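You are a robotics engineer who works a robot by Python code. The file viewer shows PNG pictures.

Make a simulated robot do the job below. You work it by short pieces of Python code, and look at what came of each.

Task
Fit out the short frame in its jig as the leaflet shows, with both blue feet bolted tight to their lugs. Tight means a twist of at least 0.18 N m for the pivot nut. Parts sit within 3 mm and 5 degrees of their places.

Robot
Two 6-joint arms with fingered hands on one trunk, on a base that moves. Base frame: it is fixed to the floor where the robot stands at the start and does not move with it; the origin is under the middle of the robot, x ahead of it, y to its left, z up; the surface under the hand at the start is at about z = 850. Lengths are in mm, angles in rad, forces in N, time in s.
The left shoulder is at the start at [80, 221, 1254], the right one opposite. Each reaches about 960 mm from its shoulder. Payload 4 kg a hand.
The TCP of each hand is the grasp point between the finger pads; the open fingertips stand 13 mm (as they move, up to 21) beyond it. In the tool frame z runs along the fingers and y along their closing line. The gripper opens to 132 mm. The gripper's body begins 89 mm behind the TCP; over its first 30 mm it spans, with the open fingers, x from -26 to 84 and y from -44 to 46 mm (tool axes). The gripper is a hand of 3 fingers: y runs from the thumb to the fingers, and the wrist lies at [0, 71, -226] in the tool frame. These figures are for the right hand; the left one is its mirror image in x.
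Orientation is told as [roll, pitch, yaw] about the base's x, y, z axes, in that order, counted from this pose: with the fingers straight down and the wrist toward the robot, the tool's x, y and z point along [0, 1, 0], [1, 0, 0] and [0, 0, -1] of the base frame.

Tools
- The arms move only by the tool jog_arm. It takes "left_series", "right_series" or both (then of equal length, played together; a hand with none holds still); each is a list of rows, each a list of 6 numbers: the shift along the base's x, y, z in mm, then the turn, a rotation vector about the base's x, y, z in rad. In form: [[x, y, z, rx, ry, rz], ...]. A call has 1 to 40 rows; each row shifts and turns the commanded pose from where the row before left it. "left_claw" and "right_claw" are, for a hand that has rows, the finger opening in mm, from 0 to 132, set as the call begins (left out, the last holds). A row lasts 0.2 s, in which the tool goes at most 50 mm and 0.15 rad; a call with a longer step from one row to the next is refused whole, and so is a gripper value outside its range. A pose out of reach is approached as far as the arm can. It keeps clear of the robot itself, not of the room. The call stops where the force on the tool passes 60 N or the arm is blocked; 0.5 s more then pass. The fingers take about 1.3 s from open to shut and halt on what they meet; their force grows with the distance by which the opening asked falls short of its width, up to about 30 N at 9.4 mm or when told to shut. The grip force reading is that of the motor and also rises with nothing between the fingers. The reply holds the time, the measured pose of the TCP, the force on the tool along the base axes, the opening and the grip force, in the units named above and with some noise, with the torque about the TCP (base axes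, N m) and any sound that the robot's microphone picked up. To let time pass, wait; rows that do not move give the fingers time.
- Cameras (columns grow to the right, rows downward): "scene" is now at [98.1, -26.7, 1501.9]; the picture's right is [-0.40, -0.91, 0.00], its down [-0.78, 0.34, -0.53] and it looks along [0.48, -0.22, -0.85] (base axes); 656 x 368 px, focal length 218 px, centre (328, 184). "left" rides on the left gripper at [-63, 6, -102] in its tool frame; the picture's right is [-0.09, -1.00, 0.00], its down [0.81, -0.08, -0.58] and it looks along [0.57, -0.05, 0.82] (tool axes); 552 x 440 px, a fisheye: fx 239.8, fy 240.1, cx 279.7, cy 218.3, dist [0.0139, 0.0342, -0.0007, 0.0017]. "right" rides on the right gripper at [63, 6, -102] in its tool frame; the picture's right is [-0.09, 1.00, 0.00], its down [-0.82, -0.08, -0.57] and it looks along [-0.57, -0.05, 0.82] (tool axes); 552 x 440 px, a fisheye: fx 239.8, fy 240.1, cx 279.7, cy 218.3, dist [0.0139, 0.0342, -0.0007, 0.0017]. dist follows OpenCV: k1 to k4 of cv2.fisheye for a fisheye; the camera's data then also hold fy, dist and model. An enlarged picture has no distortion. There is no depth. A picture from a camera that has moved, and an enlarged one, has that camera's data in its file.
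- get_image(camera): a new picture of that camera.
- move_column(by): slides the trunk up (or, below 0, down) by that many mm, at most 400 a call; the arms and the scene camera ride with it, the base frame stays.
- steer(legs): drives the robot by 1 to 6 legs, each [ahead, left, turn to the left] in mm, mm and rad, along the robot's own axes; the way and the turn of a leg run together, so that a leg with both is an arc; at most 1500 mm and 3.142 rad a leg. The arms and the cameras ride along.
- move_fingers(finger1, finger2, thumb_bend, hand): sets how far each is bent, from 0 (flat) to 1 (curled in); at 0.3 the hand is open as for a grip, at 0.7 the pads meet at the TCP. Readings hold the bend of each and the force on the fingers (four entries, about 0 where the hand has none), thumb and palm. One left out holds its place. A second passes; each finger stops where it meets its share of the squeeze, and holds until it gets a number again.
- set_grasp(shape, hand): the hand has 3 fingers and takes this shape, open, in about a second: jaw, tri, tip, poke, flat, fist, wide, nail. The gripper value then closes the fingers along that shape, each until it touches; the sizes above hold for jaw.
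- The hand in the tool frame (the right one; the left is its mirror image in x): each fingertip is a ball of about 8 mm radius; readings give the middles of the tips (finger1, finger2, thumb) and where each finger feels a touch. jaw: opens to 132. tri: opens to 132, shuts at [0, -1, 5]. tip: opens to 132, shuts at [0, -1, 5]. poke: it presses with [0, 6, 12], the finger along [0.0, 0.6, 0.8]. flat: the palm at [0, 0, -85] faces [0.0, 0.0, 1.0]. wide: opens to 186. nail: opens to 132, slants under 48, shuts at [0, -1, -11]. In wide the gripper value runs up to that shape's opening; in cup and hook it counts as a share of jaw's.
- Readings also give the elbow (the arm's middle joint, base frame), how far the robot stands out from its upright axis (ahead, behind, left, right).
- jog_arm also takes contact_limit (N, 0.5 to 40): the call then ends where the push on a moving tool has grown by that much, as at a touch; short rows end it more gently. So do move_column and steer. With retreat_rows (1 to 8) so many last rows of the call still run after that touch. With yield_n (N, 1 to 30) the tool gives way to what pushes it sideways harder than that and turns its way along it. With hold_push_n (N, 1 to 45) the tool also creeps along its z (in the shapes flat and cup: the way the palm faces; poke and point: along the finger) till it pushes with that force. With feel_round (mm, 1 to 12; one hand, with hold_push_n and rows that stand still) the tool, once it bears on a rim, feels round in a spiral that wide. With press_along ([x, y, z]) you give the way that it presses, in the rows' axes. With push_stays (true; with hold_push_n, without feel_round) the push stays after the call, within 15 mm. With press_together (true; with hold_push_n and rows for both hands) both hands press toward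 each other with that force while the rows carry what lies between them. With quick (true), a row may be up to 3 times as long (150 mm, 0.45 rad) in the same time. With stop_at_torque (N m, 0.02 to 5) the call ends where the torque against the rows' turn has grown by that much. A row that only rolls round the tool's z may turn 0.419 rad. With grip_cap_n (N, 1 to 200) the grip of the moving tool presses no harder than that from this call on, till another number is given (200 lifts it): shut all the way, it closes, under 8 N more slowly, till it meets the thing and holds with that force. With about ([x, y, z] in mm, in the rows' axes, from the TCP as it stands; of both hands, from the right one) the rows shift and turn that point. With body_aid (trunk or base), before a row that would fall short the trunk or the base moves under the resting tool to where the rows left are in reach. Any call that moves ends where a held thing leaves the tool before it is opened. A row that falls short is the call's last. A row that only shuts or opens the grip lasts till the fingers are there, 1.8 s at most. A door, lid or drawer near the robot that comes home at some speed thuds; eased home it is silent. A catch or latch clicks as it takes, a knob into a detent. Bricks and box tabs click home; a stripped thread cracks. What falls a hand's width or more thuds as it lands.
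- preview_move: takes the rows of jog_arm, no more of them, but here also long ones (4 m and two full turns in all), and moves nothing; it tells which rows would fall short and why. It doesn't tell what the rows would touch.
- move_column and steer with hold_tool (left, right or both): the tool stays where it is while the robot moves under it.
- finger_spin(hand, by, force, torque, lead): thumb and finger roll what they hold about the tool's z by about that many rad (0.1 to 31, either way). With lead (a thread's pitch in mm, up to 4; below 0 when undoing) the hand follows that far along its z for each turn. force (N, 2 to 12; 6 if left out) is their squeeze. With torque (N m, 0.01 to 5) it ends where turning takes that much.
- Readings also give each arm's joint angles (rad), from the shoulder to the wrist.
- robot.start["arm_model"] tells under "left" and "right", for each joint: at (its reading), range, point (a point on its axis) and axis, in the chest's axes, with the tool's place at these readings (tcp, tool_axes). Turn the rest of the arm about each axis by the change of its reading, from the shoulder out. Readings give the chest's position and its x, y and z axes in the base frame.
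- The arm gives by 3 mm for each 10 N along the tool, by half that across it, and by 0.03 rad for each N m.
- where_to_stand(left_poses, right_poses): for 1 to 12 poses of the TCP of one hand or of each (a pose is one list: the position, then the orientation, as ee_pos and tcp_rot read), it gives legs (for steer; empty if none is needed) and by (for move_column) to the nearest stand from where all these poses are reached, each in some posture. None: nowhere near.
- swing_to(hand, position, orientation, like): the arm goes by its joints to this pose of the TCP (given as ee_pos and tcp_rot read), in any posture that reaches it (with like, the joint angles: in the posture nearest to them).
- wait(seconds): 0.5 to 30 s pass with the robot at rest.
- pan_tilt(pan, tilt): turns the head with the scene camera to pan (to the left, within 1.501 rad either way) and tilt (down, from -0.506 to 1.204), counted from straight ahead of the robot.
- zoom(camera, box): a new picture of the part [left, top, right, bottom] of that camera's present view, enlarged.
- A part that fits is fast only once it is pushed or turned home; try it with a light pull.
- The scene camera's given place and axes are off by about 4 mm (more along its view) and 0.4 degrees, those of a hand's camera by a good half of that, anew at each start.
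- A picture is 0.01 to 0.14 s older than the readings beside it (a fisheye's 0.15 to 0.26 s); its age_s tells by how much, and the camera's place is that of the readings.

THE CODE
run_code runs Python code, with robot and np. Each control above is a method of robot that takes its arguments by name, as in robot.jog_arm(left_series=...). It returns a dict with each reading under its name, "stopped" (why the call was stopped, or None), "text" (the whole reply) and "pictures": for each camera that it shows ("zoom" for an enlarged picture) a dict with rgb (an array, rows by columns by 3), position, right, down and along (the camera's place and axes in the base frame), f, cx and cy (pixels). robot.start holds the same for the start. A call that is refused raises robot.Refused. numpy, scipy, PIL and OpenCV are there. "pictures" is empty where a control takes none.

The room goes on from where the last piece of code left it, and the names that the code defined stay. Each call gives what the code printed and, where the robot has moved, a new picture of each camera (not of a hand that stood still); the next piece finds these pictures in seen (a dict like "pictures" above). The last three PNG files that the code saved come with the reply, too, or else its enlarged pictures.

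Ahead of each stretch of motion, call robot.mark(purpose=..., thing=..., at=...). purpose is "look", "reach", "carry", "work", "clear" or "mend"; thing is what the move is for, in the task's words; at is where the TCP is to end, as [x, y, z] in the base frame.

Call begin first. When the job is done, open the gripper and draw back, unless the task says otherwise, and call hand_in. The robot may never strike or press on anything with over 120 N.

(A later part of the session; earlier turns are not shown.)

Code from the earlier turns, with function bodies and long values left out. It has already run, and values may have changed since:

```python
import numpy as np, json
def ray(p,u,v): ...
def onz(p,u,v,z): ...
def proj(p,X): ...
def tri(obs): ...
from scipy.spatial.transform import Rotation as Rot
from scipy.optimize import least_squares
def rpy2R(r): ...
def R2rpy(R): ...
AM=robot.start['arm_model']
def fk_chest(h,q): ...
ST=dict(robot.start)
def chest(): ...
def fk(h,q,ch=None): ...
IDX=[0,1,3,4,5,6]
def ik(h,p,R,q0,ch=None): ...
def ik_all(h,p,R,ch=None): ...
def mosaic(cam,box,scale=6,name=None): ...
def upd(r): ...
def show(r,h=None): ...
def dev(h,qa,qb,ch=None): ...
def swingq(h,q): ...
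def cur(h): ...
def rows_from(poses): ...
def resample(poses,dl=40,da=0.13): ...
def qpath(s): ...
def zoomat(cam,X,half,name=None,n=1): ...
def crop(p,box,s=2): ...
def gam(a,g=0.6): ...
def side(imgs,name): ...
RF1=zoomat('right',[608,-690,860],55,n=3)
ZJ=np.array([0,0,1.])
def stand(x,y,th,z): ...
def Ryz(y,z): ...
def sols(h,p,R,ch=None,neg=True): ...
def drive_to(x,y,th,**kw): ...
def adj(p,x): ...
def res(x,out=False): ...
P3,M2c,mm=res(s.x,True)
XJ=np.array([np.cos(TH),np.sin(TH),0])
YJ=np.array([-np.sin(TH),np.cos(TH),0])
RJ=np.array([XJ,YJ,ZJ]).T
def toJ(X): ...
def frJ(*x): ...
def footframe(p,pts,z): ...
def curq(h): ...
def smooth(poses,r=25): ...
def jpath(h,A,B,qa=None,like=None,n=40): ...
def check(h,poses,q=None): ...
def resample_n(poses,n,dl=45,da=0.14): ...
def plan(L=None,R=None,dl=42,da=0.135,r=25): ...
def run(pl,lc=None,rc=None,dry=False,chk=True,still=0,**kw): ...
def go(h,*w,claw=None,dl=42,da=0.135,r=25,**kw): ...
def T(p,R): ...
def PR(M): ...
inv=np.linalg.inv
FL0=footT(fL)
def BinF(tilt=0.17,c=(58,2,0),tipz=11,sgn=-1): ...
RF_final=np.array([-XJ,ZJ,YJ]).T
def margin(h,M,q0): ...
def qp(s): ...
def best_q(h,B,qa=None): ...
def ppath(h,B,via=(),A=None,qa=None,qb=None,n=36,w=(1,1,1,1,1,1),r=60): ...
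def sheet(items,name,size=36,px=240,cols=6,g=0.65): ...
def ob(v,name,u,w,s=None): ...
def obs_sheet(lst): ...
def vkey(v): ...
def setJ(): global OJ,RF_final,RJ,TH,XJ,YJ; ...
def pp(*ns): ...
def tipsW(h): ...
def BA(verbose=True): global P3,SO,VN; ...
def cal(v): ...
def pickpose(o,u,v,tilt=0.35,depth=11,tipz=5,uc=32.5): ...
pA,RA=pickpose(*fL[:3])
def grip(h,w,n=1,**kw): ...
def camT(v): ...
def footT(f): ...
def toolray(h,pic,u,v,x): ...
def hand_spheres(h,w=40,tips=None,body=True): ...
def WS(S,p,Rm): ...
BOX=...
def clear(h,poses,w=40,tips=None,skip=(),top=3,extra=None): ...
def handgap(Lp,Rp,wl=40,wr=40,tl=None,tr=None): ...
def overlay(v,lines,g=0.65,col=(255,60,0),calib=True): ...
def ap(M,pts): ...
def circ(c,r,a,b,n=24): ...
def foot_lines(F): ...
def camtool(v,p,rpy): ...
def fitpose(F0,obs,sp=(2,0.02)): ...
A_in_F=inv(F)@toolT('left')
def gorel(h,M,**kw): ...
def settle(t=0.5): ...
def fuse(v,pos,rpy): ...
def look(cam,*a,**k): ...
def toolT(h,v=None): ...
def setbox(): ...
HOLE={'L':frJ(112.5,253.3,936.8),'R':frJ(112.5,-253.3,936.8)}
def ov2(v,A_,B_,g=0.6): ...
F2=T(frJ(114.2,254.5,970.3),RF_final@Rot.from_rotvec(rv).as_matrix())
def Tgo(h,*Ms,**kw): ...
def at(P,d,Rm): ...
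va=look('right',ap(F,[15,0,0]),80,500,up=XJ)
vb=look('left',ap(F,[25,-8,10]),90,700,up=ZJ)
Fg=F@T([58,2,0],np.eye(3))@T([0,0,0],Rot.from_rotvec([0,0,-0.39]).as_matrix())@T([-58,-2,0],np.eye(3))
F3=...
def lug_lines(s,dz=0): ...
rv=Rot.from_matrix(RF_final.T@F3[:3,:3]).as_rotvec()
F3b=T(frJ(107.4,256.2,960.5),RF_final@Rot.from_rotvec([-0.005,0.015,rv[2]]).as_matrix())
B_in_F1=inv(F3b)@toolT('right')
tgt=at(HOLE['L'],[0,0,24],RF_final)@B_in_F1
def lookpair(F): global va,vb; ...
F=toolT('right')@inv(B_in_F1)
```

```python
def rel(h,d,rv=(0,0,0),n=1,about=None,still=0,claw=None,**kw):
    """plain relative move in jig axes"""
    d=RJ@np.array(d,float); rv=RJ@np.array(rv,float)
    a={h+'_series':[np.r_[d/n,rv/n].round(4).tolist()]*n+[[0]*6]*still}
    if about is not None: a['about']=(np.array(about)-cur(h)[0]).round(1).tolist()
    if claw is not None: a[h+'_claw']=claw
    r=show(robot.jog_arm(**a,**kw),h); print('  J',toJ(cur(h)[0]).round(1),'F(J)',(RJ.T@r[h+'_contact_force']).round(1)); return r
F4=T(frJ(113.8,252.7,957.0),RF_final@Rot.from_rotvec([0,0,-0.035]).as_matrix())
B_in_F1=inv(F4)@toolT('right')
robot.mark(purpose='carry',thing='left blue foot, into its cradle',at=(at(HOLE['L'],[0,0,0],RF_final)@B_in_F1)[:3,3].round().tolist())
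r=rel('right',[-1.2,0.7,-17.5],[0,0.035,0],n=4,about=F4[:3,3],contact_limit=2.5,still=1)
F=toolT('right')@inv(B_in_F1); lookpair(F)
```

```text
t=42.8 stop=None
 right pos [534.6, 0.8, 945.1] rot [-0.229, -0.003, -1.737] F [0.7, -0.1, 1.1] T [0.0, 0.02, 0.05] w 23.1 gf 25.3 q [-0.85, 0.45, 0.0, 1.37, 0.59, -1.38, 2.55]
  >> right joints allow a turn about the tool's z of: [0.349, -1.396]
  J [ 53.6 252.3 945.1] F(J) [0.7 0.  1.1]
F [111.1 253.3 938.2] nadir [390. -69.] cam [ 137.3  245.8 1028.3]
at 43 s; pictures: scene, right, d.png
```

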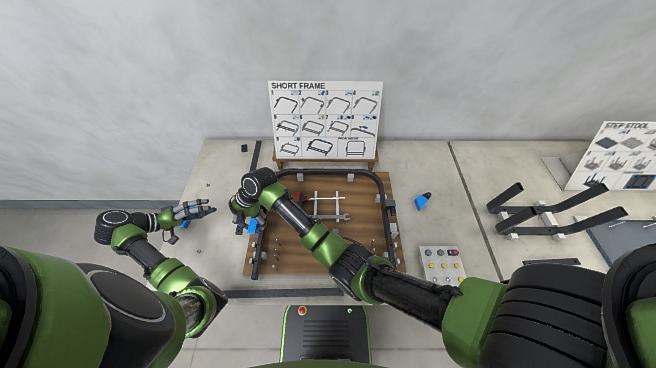

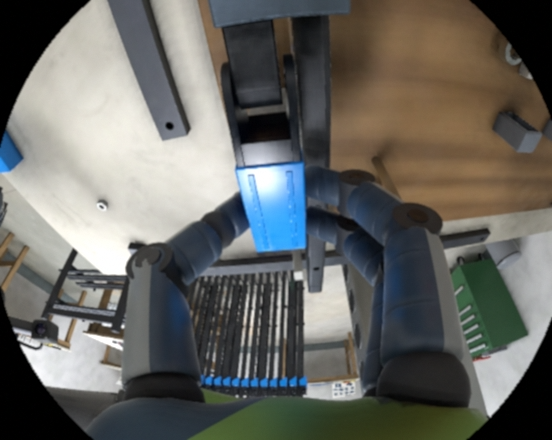

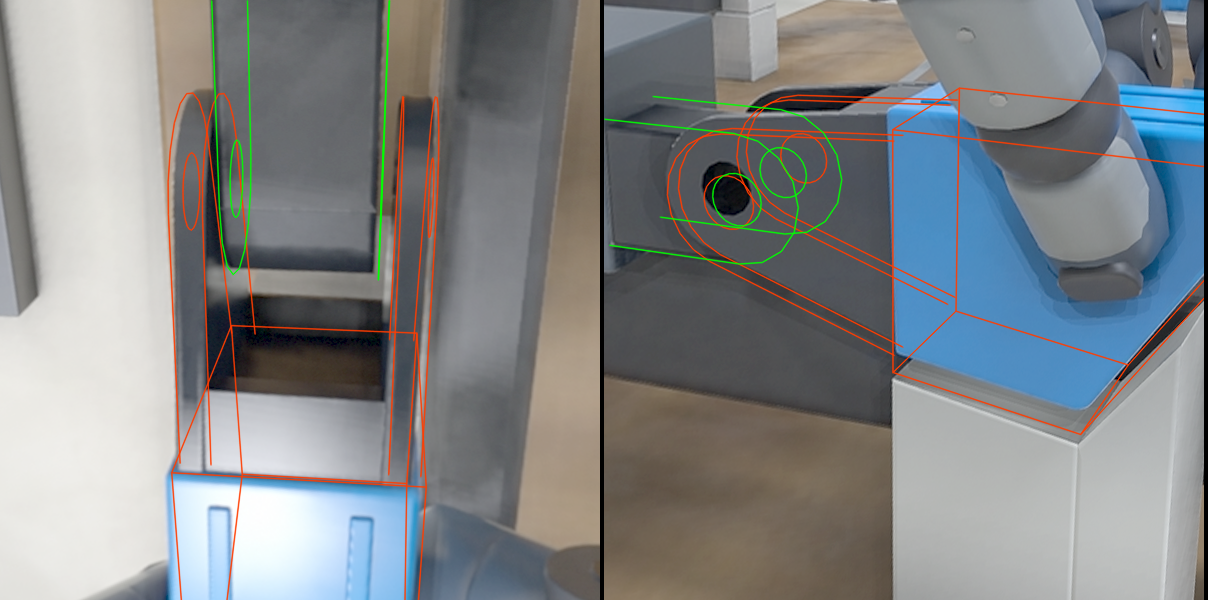

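```python
r=rel('right',[0.4,0,-5.5],n=5,contact_limit=2.5,still=1)
vb0=look('left',frJ(87,263,924),90,600,up=ZJ)
robot.mark(purpose='clear',thing='left blue foot (let go)',at=cur('right')[0].round().tolist())
r=grip('right',42)
vb=look('left',frJ(87,263,924),90,600,up=ZJ)
side([gam(vb0['rgb'],0.5),gam(vb['rgb'],0.5)],'d.png')
```

```text
t=44.1 stop=None
 right pos [535.8, 1.0, 942.4] rot [-0.227, -0.003, -1.737] F [0.5, -0.3, 1.6] T [-0.01, -0.07, -0.03] w 23.2 gf 25.0 q [-0.85, 0.45, 0.0, 1.35, 0.59, -1.37, 2.54]
  >> right joints allow a turn about the tool's z of: [0.349, -1.396]
  J [ 54.7 252.7 942.4] F(J) [ 0.5 -0.2  1.6]
t=45.5 stop=None
 right pos [535.6, 0.8, 940.5] rot [-0.229, -0.003, -1.737] F [0.2, -1.0, 0.4] T [-0.03, -0.01, -0.02] w 40.3 gf 0.1 q [-0.85, 0.44, 0.0, 1.35, 0.59, -1.36, 2.54]
  >> right joints allow a turn about the tool's z of: [0.349, -1.396]
  tips [[11.3, 27.6, 5.0], [-12.1, 27.9, 5.6], [-0.2, -30.5, 3.7]] forces [0.1, 0.0, 0.0, 0.0, 0.0, 0.0]
at 46 s; pictures: scene, right, d.png
```

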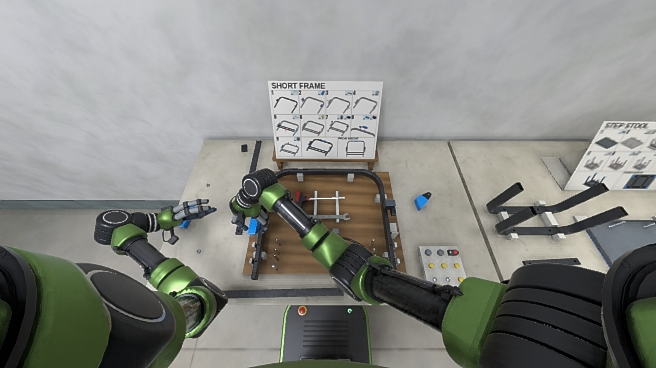

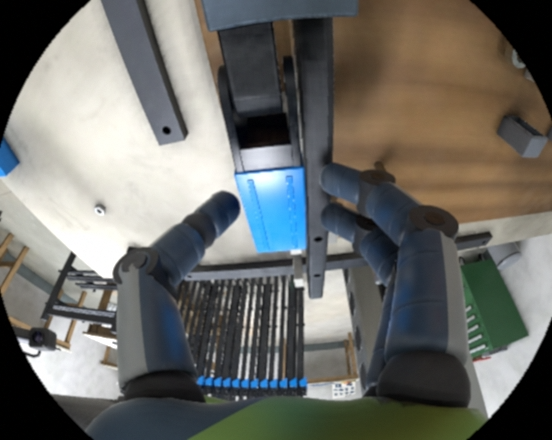

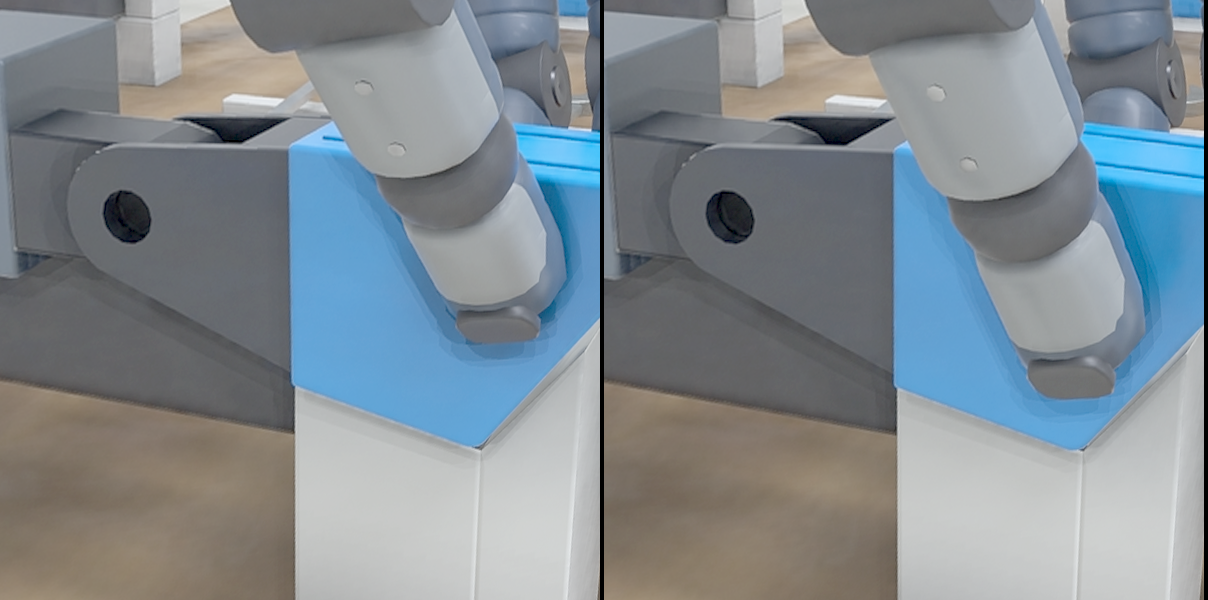

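```python
HOLE['R']=frJ(112.3,-253.5,937.1)
def marginc(h,M,q0,ch):
    q,e=ik(h,*PR(M),q0,ch); rg=np.array(AM[h]['range'])
    m=np.minimum(q-rg[:,0],rg[:,1]-q)[IDX]; m[2]=min(m[2],q[3]-0.25)
    return round(float(m.min() if e<2e-3 else -e*10),2),q.round(2).tolist()
c0,C0=chest(); print(toJ(c0))
for tilt in(0.17,0.3):
  for dy,dz in((0,0),(0,80),(-150,0),(-150,80),(-250,0),(-250,80)):
    ch=(c0+YJ*dy+ZJ*dz,C0)
    print(tilt,dy,dz,[marginc('left',at(HOLE['R'],[0,0,z_],RF_final)@BinF(tilt,(58,2,0),4.5),[-0.8,0.5,0,1.0,-0.5,-1.8,-0.6],ch) for z_ in(0,35)])
A0=inv(FL0)@T(pA,RA)
for tb,cc in((0.17,(58,2,0)),(0.35,(59,1,0)),(0.5,(58,0,0))):
    Bf=BinF(tb,cc,4.5,sgn=1); print(tb); handgap([PR(Bf)],[PR(A_in_F)],24,34); handgap([PR(Bf)],[PR(A_in_F)],44,34)
print(A_in_F.round(2))
```

```text
[-327.89   -2.1  1443.9 ]
0.17 0 0 [(-1.8, [-1.11, 0.99, 0.0, 0.32, -0.45, -2.01, -0.43]), (-2.18, [-1.11, 1.18, 0.0, 0.03, -0.43, -1.96, -0.39])]
0.17 0 80 [(0.05, [-1.11, 0.71, 0.0, 0.67, -0.45, -1.95, -0.44]), (-0.68, [-1.11, 0.74, 0.0, 0.7, -0.46, -2.01, -0.48])]
0.17 -150 0 [(-3.12, [-0.95, 0.11, 0.0, 1.75, -0.64, -2.01, -0.9]), (-3.84, [-0.95, 0.1, 0.0, 1.86, -0.68, -2.01, -0.96])]
0.17 -150 80 [(-1.3, [-0.96, 0.2, 0.0, 1.46, -0.58, -2.01, -0.75]), (-2.14, [-0.95, 0.15, 0.0, 1.6, -0.61, -2.01, -0.82])]
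0.17 -250 0 [(-2.44, [-0.79, -0.07, 0.0, 1.98, -0.69, -2.01, -1.07]), (-3.11, [-0.79, -0.08, 0.0, 2.08, -0.72, -2.01, -1.13])]
0.17 -250 80 [(-0.82, [-0.82, -0.0, 0.0, 1.72, -0.64, -2.01, -0.91]), (-1.55, [-0.81, -0.04, 0.0, 1.84, -0.66, -2.01, -0.98])]
0.3 0 0 [(-2.13, [-1.15, 0.6, 0.0, 1.02, -0.61, -2.01, -0.53]), (-3.07, [-1.15, 0.52, 0.0, 1.24, -0.66, -2.01, -0.63])]
0.3 0 80 [(0.05, [-1.16, 0.66, 0.0, 0.75, -0.53, -1.95, -0.37]), (-0.66, [-1.16, 0.65, 0.0, 0.84, -0.55, -2.01, -0.42])]
0.3 -150 0 [(-2.58, [-1.0, 0.09, 0.0, 1.77, -0.72, -2.01, -0.82]), (-3.24, [-1.0, 0.08, 0.0, 1.87, -0.75, -2.01, -0.89])]
0.3 -150 80 [(-0.88, [-1.02, 0.17, 0.0, 1.49, -0.65, -2.01, -0.65]), (-1.66, [-1.01, 0.13, 0.0, 1.62, -0.68, -2.01, -0.73])]
0.3 -250 0 [(-1.84, [-0.86, -0.09, 0.0, 2.0, -0.76, -2.01, -0.97]), (-2.46, [-0.85, -0.1, 0.0, 2.09, -0.79, -2.01, -1.04])]
0.3 -250 80 [(-0.32, [-0.88, -0.03, 0.0, 1.74, -0.71, -2.01, -0.8]), (-1.01, [-0.87, -0.06, 0.0, 1.86, -0.73, -2.01, -0.88])]
0.17
 hand gap -3.1 row 0 [4, 17]
 hand gap 0.4 row 0 [6, 20]
0.35
 hand gap 0.1 row 0 [3, 16]
 hand gap 4.2 row 0 [3, 18]
0.5
 hand gap 0.9 row 0 [2, 15]
 hand gap 5.2 row 0 [2, 17]
[[-0.94 -0.03  0.34 28.49]
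 [-0.02  1.    0.02 -6.13]
 [-0.34  0.01 -0.94 10.67]
 [ 0.    0.    0.    1.  ]]
at 46 s; pictures: none, as the robot has not moved
```

```python
fR=footframe(cal(RF1),dict(hole=(211,389),toe=(424,17),heel=(427,280),shortTop=(334,360),longTop=(238,275)),P3['fRh'][2]); print(fR)
FR0=T(P3['fRh']-ZJ*13,np.array([fR[1],fR[2],np.cross(fR[1],fR[2])]).T)
def AinF(lean,uc,flip,yaw=0.0,depth=11,vc=-5.3):
    y=np.array([np.sin(yaw),np.cos(yaw),0]); uu=np.array([np.cos(yaw),-np.sin(yaw),0])
    z=np.array([0,0,-np.cos(lean)])+uu*np.sin(lean)
    return T(np.array([uc,vc,13-depth])-z*5,Ryz(-y if flip else y,z))
for flip,q0_ in((0,[0.5,0.3,0,1.4,0.7,-1.6,1.7]),(1,[0.3,0.5,0,1.0,-0.6,-1.7,-1.3])):
  for lean in(0,0.2,0.35):
    Af=AinF(lean,34 if flip else 32.5,flip)
    print(flip,lean,[marginc('right',T([0,0,z_],np.eye(3))@FR0@Af,q0_,(c0+ZJ*dz,C0)) for z_,dz in((0,0),(45,0),(45,60))])
    for tb,cc in((0.17,(59,2,0)),(0.3,(59,2,0))): handgap([PR(BinF(tb,cc,4.5,sgn=1))],[PR(Af)],24,34)
print([marginc('left',at(HOLE['R'],[0,0,z_],RF_final)@BinF(0.2,(58,2,0),4.5,1),[-0.9,0.3,0,1.6,-0.2,-1.2,-2.5],(c0,C0)) for z_ in(0,35)])
```

```text
(array([ 611.02, -709.45,  876.07]), array([-0.61,  0.79, -0.  ]), array([-0.79, -0.61,  0.  ]), {'hole': (0.0, 0.0), 'toe': (84.9, 8.7), 'heel': (55.2, -31.0), 'shortTop': (26.7, -24.7), 'longTop': (26.7, 11.7)})
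0 0 [(0.5, [0.53, 0.26, 0.0, 1.43, 0.68, -1.51, 1.83]), (0.4, [0.53, 0.27, 0.0, 1.55, 0.68, -1.61, 1.91]), (0.53, [0.53, 0.26, 0.0, 1.38, 0.68, -1.48, 1.8])]
 hand gap -13.4 row 0 [7, 21]
 hand gap -9.4 row 0 [6, 21]
0 0.2 [(0.39, [0.55, 0.39, 0.0, 1.22, 0.72, -1.62, 1.9]), (0.29, [0.55, 0.39, 0.0, 1.35, 0.73, -1.71, 1.98]), (0.43, [0.55, 0.4, 0.0, 1.17, 0.72, -1.58, 1.87])]
 hand gap -7.2 row 0 [6, 20]
 hand gap -3.7 row 0 [5, 19]
0 0.35 [(0.34, [0.56, 0.51, 0.0, 1.02, 0.76, -1.66, 1.92]), (0.24, [0.56, 0.49, 0.0, 1.17, 0.77, -1.77, 2.02]), (0.38, [0.56, 0.52, 0.0, 0.96, 0.75, -1.63, 1.89])]
 hand gap -3.0 row 0 [5, 19]
 hand gap -1.2 row 0 [4, 18]
1 0 [(0.08, [0.26, 0.41, 0.0, 1.21, -0.64, -1.93, -1.2]), (-0.27, [0.26, 0.4, 0.0, 1.35, -0.68, -2.01, -1.3]), (0.12, [0.26, 0.41, 0.0, 1.16, -0.63, -1.89, -1.18])]
 hand gap -2.6 row 0 [7, 35]
 hand gap 1.2 row 0 [6, 35]
1 0.2 [(0.04, [0.3, 0.55, 0.0, 0.97, -0.58, -1.97, -1.29]), (-0.97, [0.31, 0.54, 0.0, 1.1, -0.61, -2.01, -1.39]), (0.08, [0.3, 0.56, 0.0, 0.91, -0.57, -1.93, -1.26])]
 hand gap 3.6 row 0 [6, 34]
 hand gap 6.4 row 0 [4, 32]
1 0.35 [(0.05, [0.33, 0.69, 0.0, 0.69, -0.53, -1.95, -1.32]), (-0.93, [0.33, 0.74, 0.0, 0.7, -0.55, -2.01, -1.39]), (0.12, [0.33, 0.73, 0.0, 0.59, -0.52, -1.89, -1.28])]
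 hand gap 7.1 row 0 [4, 32]
 hand gap 8.6 row 0 [3, 31]
[(-5.85, [-1.22, 0.19, 0.0, 1.58, -0.47, -0.92, -3.0]), (-6.18, [-1.22, 0.21, 0.0, 1.66, -0.44, -1.01, -3.0])]
at 46 s; pictures: none, as the robot has not moved
```

```python
Af=AinF(0.3,33.5,1); Bf=BinF(0.25,(59,2,0),4.5,sgn=1)
qpick=np.array(marginc('right',FR0@Af,[0.3,0.5,0,1.0,-0.6,-1.7,-1.3],(c0,C0))[1]); print(qpick)
mp,qplace=marginc('left',at(HOLE['R'],[0,0,25],RF_final)@Bf,[-0.99,0.3,0,1.6,0.25,-1.2,2.5],(c0,C0)); qplace=np.array(qplace); print(mp,qplace)
out=[];rng=np.random.default_rng(0)
import time; t0=time.time()
# sample A's posture, then see whether B has one
while time.time()-t0<40:
    P=frJ(rng.uniform(120,220),rng.uniform(-220,-40),rng.uniform(1010,1080))
    Rm=Rot.from_rotvec(ZJ*rng.uniform(-np.pi,np.pi)).as_matrix()@Rot.from_rotvec(YJ*rng.uniform(-0.9,0.9)).as_matrix()@Rot.from_rotvec(XJ*rng.uniform(0,1.3)).as_matrix()@RF_final
    Fh=T(P,Rm)
    wa=toJ(ap(Fh@Af,[0,71,-226])); wb=toJ(ap(Fh@Bf,[0,71,-226]))
    if wa[2]<1020 or wb[2]<1020 or wa[1]>wb[1]-150 or max(wa[0],wb[0])>260: continue
    ma,qa=margin('right',Fh@Af,qpick)
    if ma<0.1: continue
    mb,qb=margin('left',Fh@Bf,[0,0.2,0,1.7,0,-1.5,0])
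    if mb<0.1: continue
    out.append((round(np.abs(qa-qpick).sum()+np.abs(qb-qplace).sum(),2),round(ma,2),round(mb,2),toJ(P).round(),(RJ.T@Rm).T.round(2).tolist(),qa.round(2),qb.round(2),Fh))
out.sort(key=lambda x:x[0]); print(len(out))
for o_ in out[:6]: print(*o_[:-1])
```

```text
[ 0.32  0.64  0.    0.8  -0.55 -1.96 -1.31]
0.5 [-1.02  0.28  0.    1.68  0.19 -1.24  2.5 ]
45
12.43 0.54 0.41 [ 136. -156. 1028.] [[0.57, -0.35, 0.74], [-0.3, 0.75, 0.59], [-0.77, -0.56, 0.32]] [ 0.43 -0.36  0.    1.89  1.9  -1.47  0.48] [-0.71  0.28  0.    1.93 -0.31 -1.6  -1.57]
12.47 0.29 0.22 [ 124.  -72. 1027.] [[0.65, -0.09, 0.75], [-0.61, 0.53, 0.59], [-0.46, -0.84, 0.29]] [ 0.24 -0.19  0.    1.74  1.91 -1.71  0.56] [-0.7   0.12  0.    2.15 -0.57 -1.78 -1.3 ]
12.51 0.56 0.34 [ 168. -115. 1047.] [[0.59, -0.29, 0.75], [-0.42, 0.68, 0.6], [-0.69, -0.67, 0.28]] [ 0.28 -0.24  0.    1.83  1.93 -1.45  0.52] [-0.64  0.3   0.    1.97 -0.38 -1.67 -1.56]
12.54 0.28 0.16 [ 174.  -66. 1077.] [[0.59, -0.2, 0.78], [-0.69, 0.39, 0.62], [-0.43, -0.9, 0.09]] [ 0.17 -0.03  0.    1.58  2.11 -1.73  0.52] [-0.74  0.31  0.    2.04 -0.81 -1.85 -1.44]
12.56 0.46 0.31 [ 161. -159. 1057.] [[0.58, -0.35, 0.74], [-0.4, 0.67, 0.62], [-0.71, -0.65, 0.25]] [ 0.43 -0.25  0.    1.83  1.96 -1.54  0.57] [-0.74  0.38  0.    1.89 -0.44 -1.69 -1.55]
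12.62 0.3 0.13 [ 165. -187. 1044.] [[0.77, -0.29, 0.57], [-0.37, 0.52, 0.77], [-0.52, -0.8, 0.29]] [ 0.51 -0.09  0.    1.67  2.   -1.71  0.88] [-0.77  0.56  0.    1.59 -0.5  -1.88 -1.41]
at 46 s; pictures: none, as the robot has not moved
```

```python
FH2=out[0][-1].copy(); FH2[:3,3]=frJ(150,-130,1050); qA2,qB2=out[0][5],out[0][6]
pP,RP=PR(FR0@Af)
robot.mark(purpose='reach',thing='right blue foot',at=pP.round().tolist())
r=show(robot.move_column(by=60))
print(margin('right',FH2@Af,qA2),margin('left',FH2@Bf,qB2))
preP=(pP-RP[:,2]*45,RP)
wr=ppath('right',preP,via=[frJ(130,200,1045),frJ(220,-300,1030)],qb=qpick,r=120)
for p,Rm in wr[::4]: print(toJ(p).round(),(RJ.T@Rm[:,2]).round(2))
BOX['footL']=([25,240,900],[125,268,953])
pl=plan(R=wr); clear('right',pl['right'],56); handgap([cur('left')]*len(pl['right']),pl['right'],54,56); run(pl,dry=True)
```

```text
t=46.8 stop=None
 left pos [602.4, 133.7, 1069.0] rot [1.233, -1.299, -2.554] F [0.3, -0.4, 0.0] T [-0.02, 0.0, 0.01] w 53.6 gf 0.0 q [0.98, 0.17, 0.0, 1.56, 0.82, -1.93, -2.06]
 right pos [535.4, 1.1, 1000.0] rot [-0.229, -0.003, -1.737] F [-0.6, 1.0, -0.2] T [-0.03, 0.01, -0.01] w 41.2 gf 0.1 q [-0.85, 0.44, 0.0, 1.35, 0.59, -1.36, 2.54]
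(np.float64(0.610314670473191), array([ 0.31, -0.33,  0.  ,  1.76,  1.93, -1.4 ,  0.34])) (np.float64(0.5149402237050378), array([-0.65,  0.22,  0.  ,  1.89, -0.27, -1.49, -1.6 ]))
[  54.  253. 1000.] [-0.23  0.   -0.97]
[ 114.  201. 1034.] [ 0.15 -0.02 -0.99]
[ 143.  120. 1042.] [ 0.47 -0.03 -0.88]
[ 160.   35. 1040.] [ 0.67 -0.05 -0.74]
[ 175.  -51. 1037.] [ 0.77 -0.06 -0.64]
[ 191. -137. 1035.] [ 0.79 -0.07 -0.61]
[ 206. -223. 1030.] [ 0.75 -0.08 -0.66]
[ 217. -306. 1009.] [ 0.59 -0.07 -0.8 ]
[ 221. -375.  958.] [ 0.3   0.02 -0.96]
 clear right [('footL', (38.0, 0, 0)), ('blockR', (39.7, 17, 31)), ('table', (45.5, 28, 14))]
 hand gap 69.3 row 0 [0, 42]
 right: 28 rows, ik err 0.0051, margins [1.02 1.03 0.46 2.27 0.   0.47], end q [ 0.33  0.74  0.    0.57 -0.53 -1.85 -1.25], elbow zmin 1126
NOT RUN: out of reach in my model
right hand would fall short: row 26 (row 26: joint 5 at its end (1 is at the shoulder); short by 2.0 mm and 0.07 rad; another posture of the arm reaches the last pose; with body_aid the robot looks for a place from which the rows are in reach)
at 47 s; pictures: scene, right, left
```

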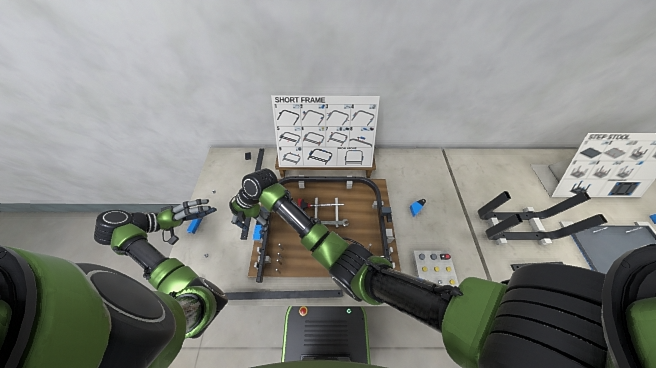

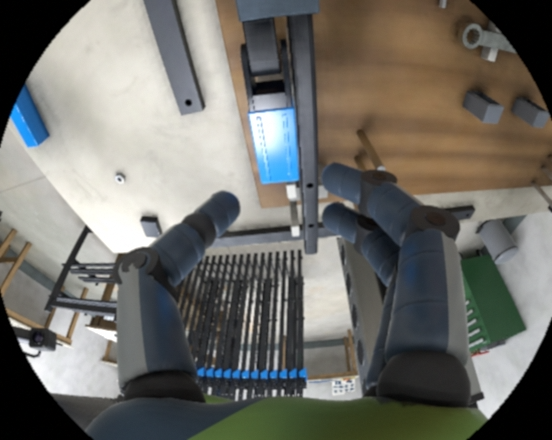

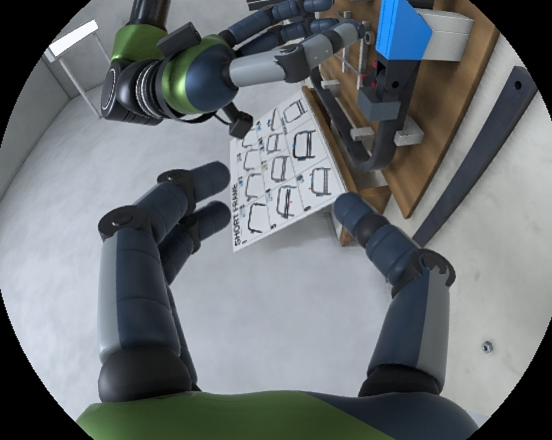

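```python
def ppath(h,B,via=(),A=None,qa=None,qb=None,n=50,w=(1,1,1,1,1,1),r=60,mg=0.14):
    A=A or cur(h); qa,_=ik(h,A[0],A[1],curq(h) if qa is None else qa)
    qb=best_q(h,B,qa) if qb is None else ik(h,B[0],B[1],qb)[0]
    pts=np.array([p for p,_ in smooth([(np.array(p,float),np.eye(3)) for p in[A[0],*via,B[0]]],r)])
    L=np.r_[0,np.cumsum(np.linalg.norm(np.diff(pts,axis=0),axis=1))]; rg=np.array(AM[h]['range'])[IDX].copy(); rg[2,0]=0.2
    out=[A]; x=qa[IDX]
    for s in np.linspace(0,1,n)[1:-1]:
        pt=np.array([np.interp(s*L[-1],L,pts[:,k]) for k in range(3)]); ql=(qa+(qb-qa)*s)[IDX]
        def f(x):
            q=np.zeros(7);q[IDX]=x
            return np.r_[(fk(h,q)[0]-pt)/5,(x-ql)*np.array([0.5,0.5,0.5,1,1,1.5])*w]
        lo=np.minimum(rg[:,0]+mg,ql-1e-4);hi=np.maximum(rg[:,1]-mg,ql+1e-4)
        x=least_squares(f,np.clip(x,lo+1e-6,hi-1e-6),bounds=(lo,hi)).x
        q=np.zeros(7);q[IDX]=x; out.append(fk(h,q)[:2])
    return out+[B]
wr=ppath('right',preP,via=[frJ(130,200,1045),frJ(240,-300,1020)],qb=qpick,r=120)
pl=plan(R=wr,dl=44,da=0.14)
if clear('right',pl['right'],56)>15: r=run(pl,rc=58,still=1)
v1=look('right',ap(FR0,[38,-5,13]),120,600,up=FR0[:3,0]); side([overlay(v1,foot_lines(FR0))],'d.png')
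```

```text
clear right [('blockR', (37.5, 16, 33)), ('footL', (38.0, 0, 0)), ('table', (45.5, 26, 14))]
 right: 26 rows, ik err 0.0000, margins [1.02 1.07 0.52 2.27 0.12 0.47], end q [ 0.33  0.74  0.    0.57 -0.53 -1.85 -1.25], elbow zmin 1127
t=52.7 stop=None
 right pos [601.8, -692.2, 913.4] rot [0.295, 0.001, 0.666] F [-0.6, 0.4, -0.9] T [0.02, -0.03, 0.01] w 57.0 gf 0.0 q [0.33, 0.71, 0.0, 0.64, -0.54, -1.87, -1.26]
  >> right joints allow a turn about the tool's z of: [0.175, -1.745]
  right J [ 219.4 -423.9  913.4]  miss(J) [-1.7 -1.1  0.6] rot miss [-5. -2.  4.]
at 53 s; pictures: scene, right, d.png
```

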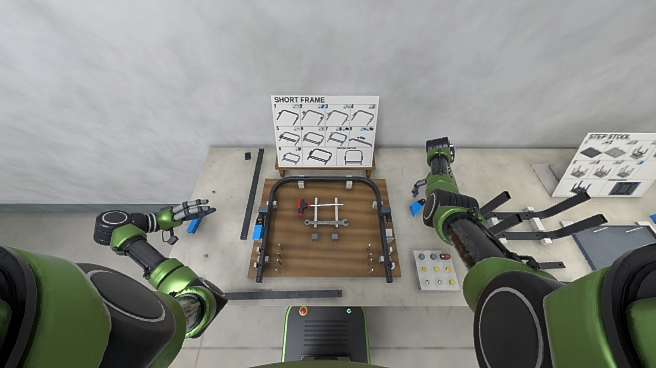

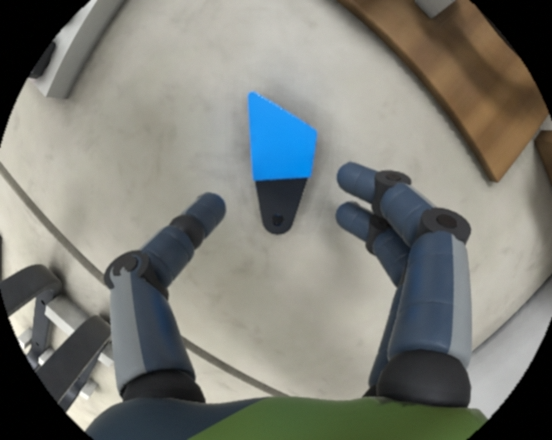

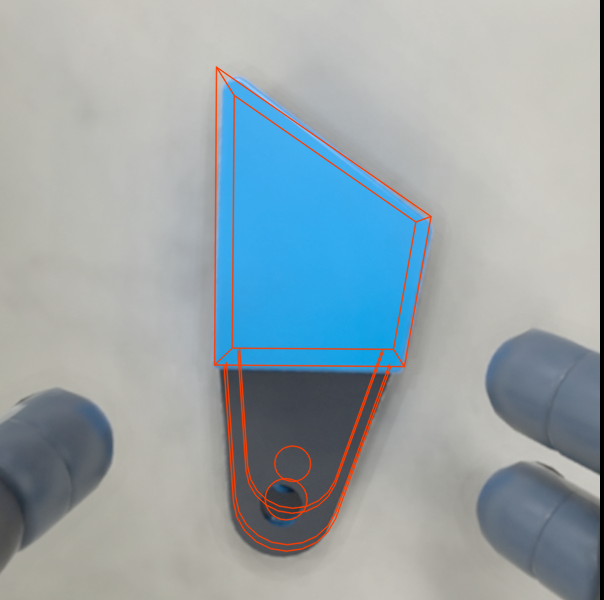

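```python
def fitflat(F0,v,obs):
    c_=cal(v)
    def mk(x): return F0@T([x[0],x[1],0],Rot.from_rotvec([0,0,x[2]]).as_matrix())
    s=least_squares(lambda x:np.concatenate([proj(c_,ap(mk(x),X))-(u,w) for X,u,w in obs]),np.zeros(3),x_scale=[1,1,.01]); print(' flat fit',s.x.round(3),s.fun.round()); return mk(s.x)
FR0=fitflat(FR0,v1,[((0,0,13),283,505),((27,14.2,13.5),214,369),((27,-23.2,13.5),402,373),((56.3,-28,13.5),433,224),((85,13.6,13.5),224,70)])
Af=AinF(0.3,34,1,yaw=0.05,vc=-5.8)
r=Tgo('right',FR0@Af,dl=16,still=1)
v2=look('right',ap(FR0,[38,-5,13]),120,500,up=FR0[:3,0])
r=grip('right',0,grip_cap_n=20)
v3=look('right',ap(FR0,[38,-5,13]),120,500,up=FR0[:3,0]); side([overlay(v2,foot_lines(FR0)),overlay(v3,foot_lines(FR0))],'d.png')
print(ap(inv(FR0)@toolT('right'),ST['right_fingertips']))
```

```text
flat fit [-0.93  0.75 -0.02] [-1. -1. -0. -1.  2.  1.  1.  1. -1.  0.]
 right: 3 rows, ik err 0.0072, margins [1.54 1.31 0.18 2.32 0.14 1.74], end q [ 0.33  0.85  0.    0.21 -0.47 -1.66 -1.07], elbow zmin 1243
NOT RUN: out of reach in my model
right hand would fall short: row 3 (row 3: the arm is stretched; short by 7.0 mm and 0.017 rad; the last pose is in reach with the trunk moved by -50.0 mm; with body_aid the robot looks for a place from which the rows are in reach)
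t=56.1 stop=None
 right pos [603.0, -692.6, 913.1] rot [0.295, 0.004, 0.663] F [-0.4, -0.1, 0.2] T [0.01, 0.0, -0.03] w 0.0 gf 20.3 q [0.32, 0.7, 0.0, 0.65, -0.54, -1.88, -1.26]
  >> right joints allow a turn about the tool's z of: [0.175, -1.745]
  tips [[11.7, 4.3, 3.9], [-12.0, 3.2, 3.5], [-0.1, -0.2, 1.4]] forces [0.0, 0.0, 0.0, 0.0, 0.0, 0.1]
[[32.04 -9.1  50.04]
 [ 9.22 -8.55 43.56]
 [19.92 -4.9  49.03]]
at 56 s; pictures: scene, right, d.png
```

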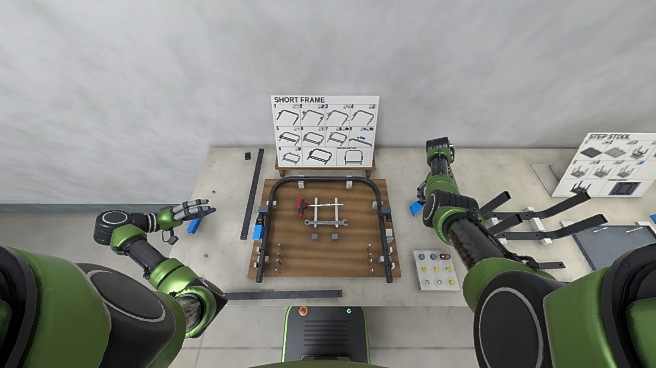

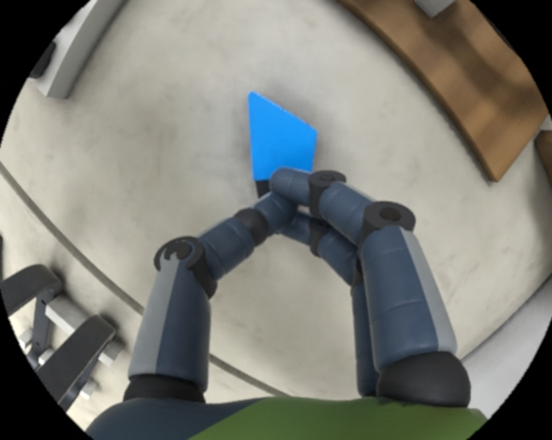

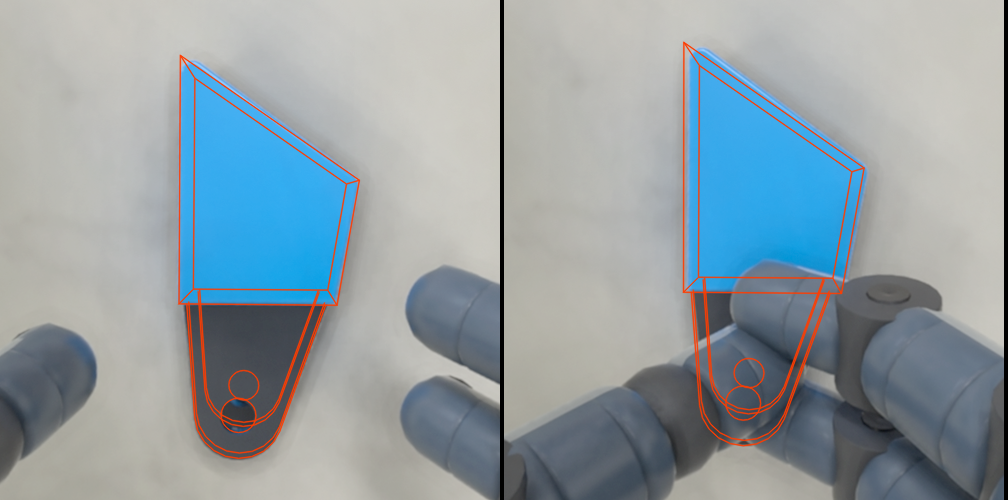

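```python
_run=run
def run(pl,*a,**k):
    r=_run(pl,*a,**k)
    if r is None and not k.get('dry'): raise RuntimeError('move not run')
    return r
G=FR0@Af; dzz=toolT('right')[2,3]-G[2,3]; print(dzz)
robot.mark(purpose='mend',thing='right blue foot (open the hand again and reach it)',at=G[:3,3].round().tolist())
r=Tgo('right',T([0,0,38],np.eye(3))@G,dl=5,claw=58,still=3)
assert r['right_width']>50
r=show(robot.move_column(by=-38),'right')
v2=look('right',ap(FR0,[38,-5,13]),120,500,up=FR0[:3,0]); side([overlay(v2,foot_lines(FR0))],'d.png')
print(ap(inv(FR0)@toolT('right'),ST['right_fingertips']),(inv(G)@toolT('right'))[:3,3])
```

```text
43.61815206130245
 right: 3 rows, ik err 0.0000, margins [1.54 1.45 0.58 2.32 0.09 1.75], end q [ 0.33  0.68  0.    0.66 -0.5  -1.92 -1.2 ], elbow zmin 1236
t=57.3 stop=None
 right pos [595.5, -681.1, 908.4] rot [0.3, 0.0, 0.59] F [-1.0, -0.2, 0.7] T [0.0, 0.0, -0.03] w 57.2 gf 0.0 q [0.33, 0.67, 0.0, 0.7, -0.5, -1.92, -1.21]
  >> right joints allow a turn about the tool's z of: [0.349, -1.745]
  right J [ 211.6 -413.8  908.4]  miss(J) [-0.4  0.7  0.9] rot miss [-0. -2.  2.]
t=58.5 stop=None
 right pos [595.1, -680.2, 870.4] rot [0.302, 0.002, 0.588] F [0.0, -0.6, 0.5] T [-0.02, -0.01, 0.0] w 57.2 gf 0.1 q [0.33, 0.67, 0.0, 0.69, -0.5, -1.92, -1.21]
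[[ 44.77 -42.14   4.82]
 [ 21.48 -41.05  -1.7 ]
 [ 37.1   32.65   3.72]] [ 1.18  0.05 -0.43]
at 59 s; pictures: scene, right, left, d.png
```

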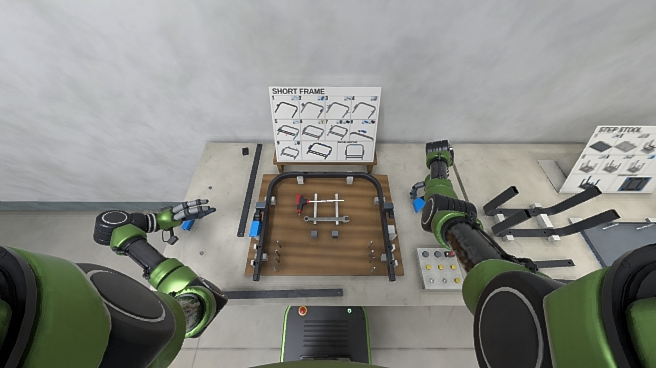

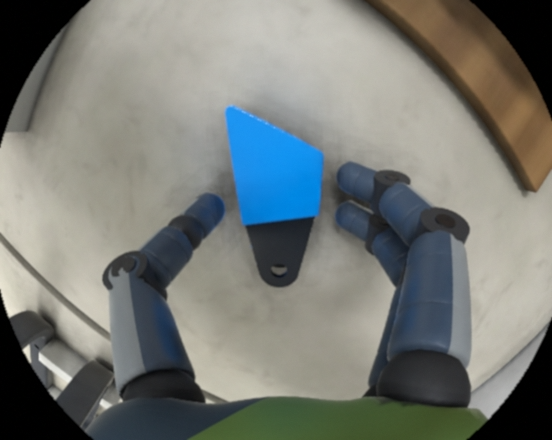

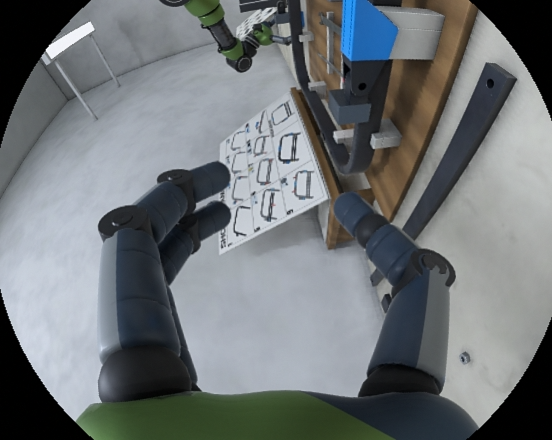

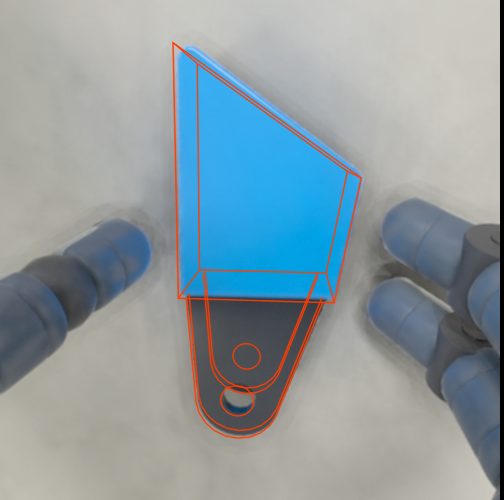

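```python
robot.mark(purpose='reach',thing='right blue foot',at=G[:3,3].round().tolist())
r=grip('right',0,grip_cap_n=20)
v3=look('right',ap(FR0,[38,-5,13]),120,600,up=FR0[:3,0]); side([overlay(v3,foot_lines(FR0))],'d.png')
print(ap(inv(FR0)@toolT('right'),ST['right_fingertips']))
```

```text
t=60.2 stop=None
 right pos [595.5, -680.3, 869.9] rot [0.304, 0.002, 0.588] F [1.1, -0.2, -1.1] T [-0.02, 0.01, 0.0] w 32.9 gf 20.0 q [0.33, 0.67, 0.0, 0.69, -0.5, -1.92, -1.21]
  >> right joints allow a turn about the tool's z of: [0.349, -1.745]
  tips [[12.4, 24.8, 5.7], [-11.5, 22.1, 5.1], [-0.3, -25.4, 3.7]] forces [10.0, 9.0, 0.0, 0.0, 19.4, 0.1]
[[ 45.46 -31.52   5.27]
 [ 22.64 -27.65  -1.27]
 [ 35.3   19.26   3.51]]
at 60 s; pictures: scene, right, d.png
```

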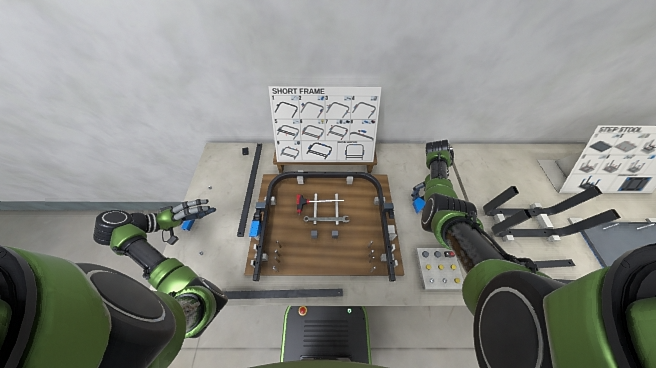

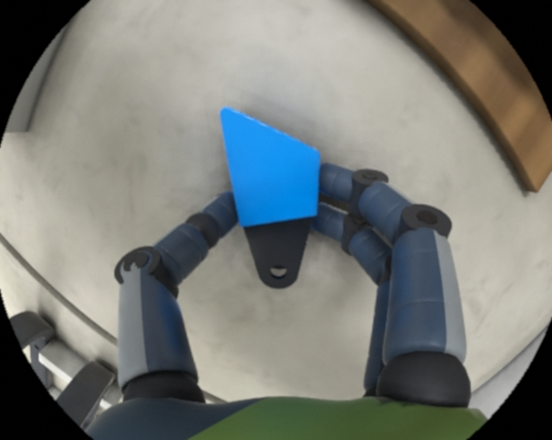

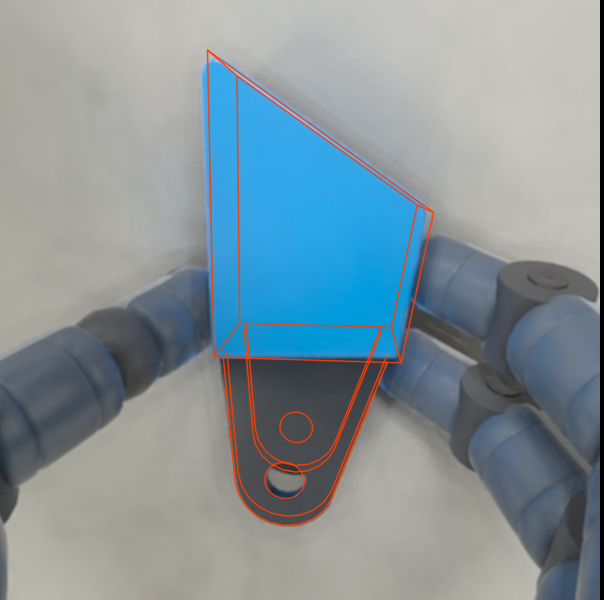

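```python
F=fitflat(FR0,v3,[((0,0,13),286,481),((27,14.2,13.5),212,360),((27,-23.2,13.5),399,360),((56.3,-28,13.5),428,211),((85,13.6,13.5),202,52)])
A_in_F=inv(F)@toolT('right')
Bf=BinF(0.22,(59,2.5,0),4.5,sgn=1)
pAH,RAH=PR(FH2@A_in_F); pB,RB=PR(FH2@Bf); preB=(pB-RB[:,2]*50,RB)
p0,Ra=cur('right')
wr=[(p0+[0,0,z_],Ra) for z_ in(0,7)]+ppath('right',(pAH,RAH),A=(p0+[0,0,15],Ra),via=[p0+[0,10,130],frJ(190,-250,1070)],qb=qA2,r=80)
wl=ppath('left',preB,via=[frJ(140,330,1100),preB[0]+RJ@[0,100,20]],qb=qB2,r=80)
pl=plan(L=wl,R=wr,dl=44,da=0.14)
footS=np.c_[ap(inv(A_in_F),[(0,0,0),(30,-8,0),(50,-12,0),(72,3,0)]),[15,19,19,15]]
c1=clear('right',pl['right'][3:],34,extra=footS);c2=clear('left',pl['left'],46);g=handgap(pl['left'],pl['right'],46,34)
handgap([PR(FH2@Bf)],[(pAH,RAH)],24,34)
for p,Rm in pl['right'][::4]: print(toJ(p).round(),(RJ.T@Rm[:,2]).round(2))
run(pl,dry=True)
```

```text
flat fit [-0.1  -0.15  0.02] [-1.  0.  1. -1.  0.  1.  1. -0. -1.  0.]
 clear right [('table', (30.7, 0, 53)), ('blockR', (55.2, 25, 38)), ('lugR', (63.3, 25, 38))]
 clear left [('blockL', (119.0, 11, 28)), ('footL', (123.9, 4, 28)), ('table', (124.1, 0, 38))]
 hand gap 18.2 row 39 [0, 35]
 hand gap 3.8 row 0 [4, 32]
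[ 212. -413.  870.] [-0.2   0.22 -0.95]
[ 211. -410.  920.] [-0.2   0.61 -0.77]
[ 211. -408.  940.] [ 0.11  0.9  -0.43]
[ 211. -405.  960.] [0.45 0.89 0.  ]
[ 210. -402.  970.] [ 0.64  0.74 -0.2 ]
[ 210. -400.  974.] [ 0.7  0.4 -0.6]
[ 205. -368. 1012.] [ 0.84  0.28 -0.46]
[ 198. -308. 1043.] [ 0.95  0.25 -0.2 ]
[ 188. -249. 1064.] [ 0.97  0.24 -0.09]
[ 176. -192. 1072.] [ 0.95  0.31 -0.08]
 left: 39 rows, ik err 0.0000, margins [0.88 1.21 0.26 2.05 0.07 0.95], end q [-0.59  0.24  0.    2.11 -0.23 -1.68 -1.68], elbow zmin 1094
 right: 39 rows, ik err 0.0000, margins [1.05 0.78 0.31 0.92 0.04 1.34], end q [ 0.29 -0.37  0.    1.9   1.94 -1.3   0.47], elbow zmin 1088
every row is in reach
at 60 s; pictures: scene
```

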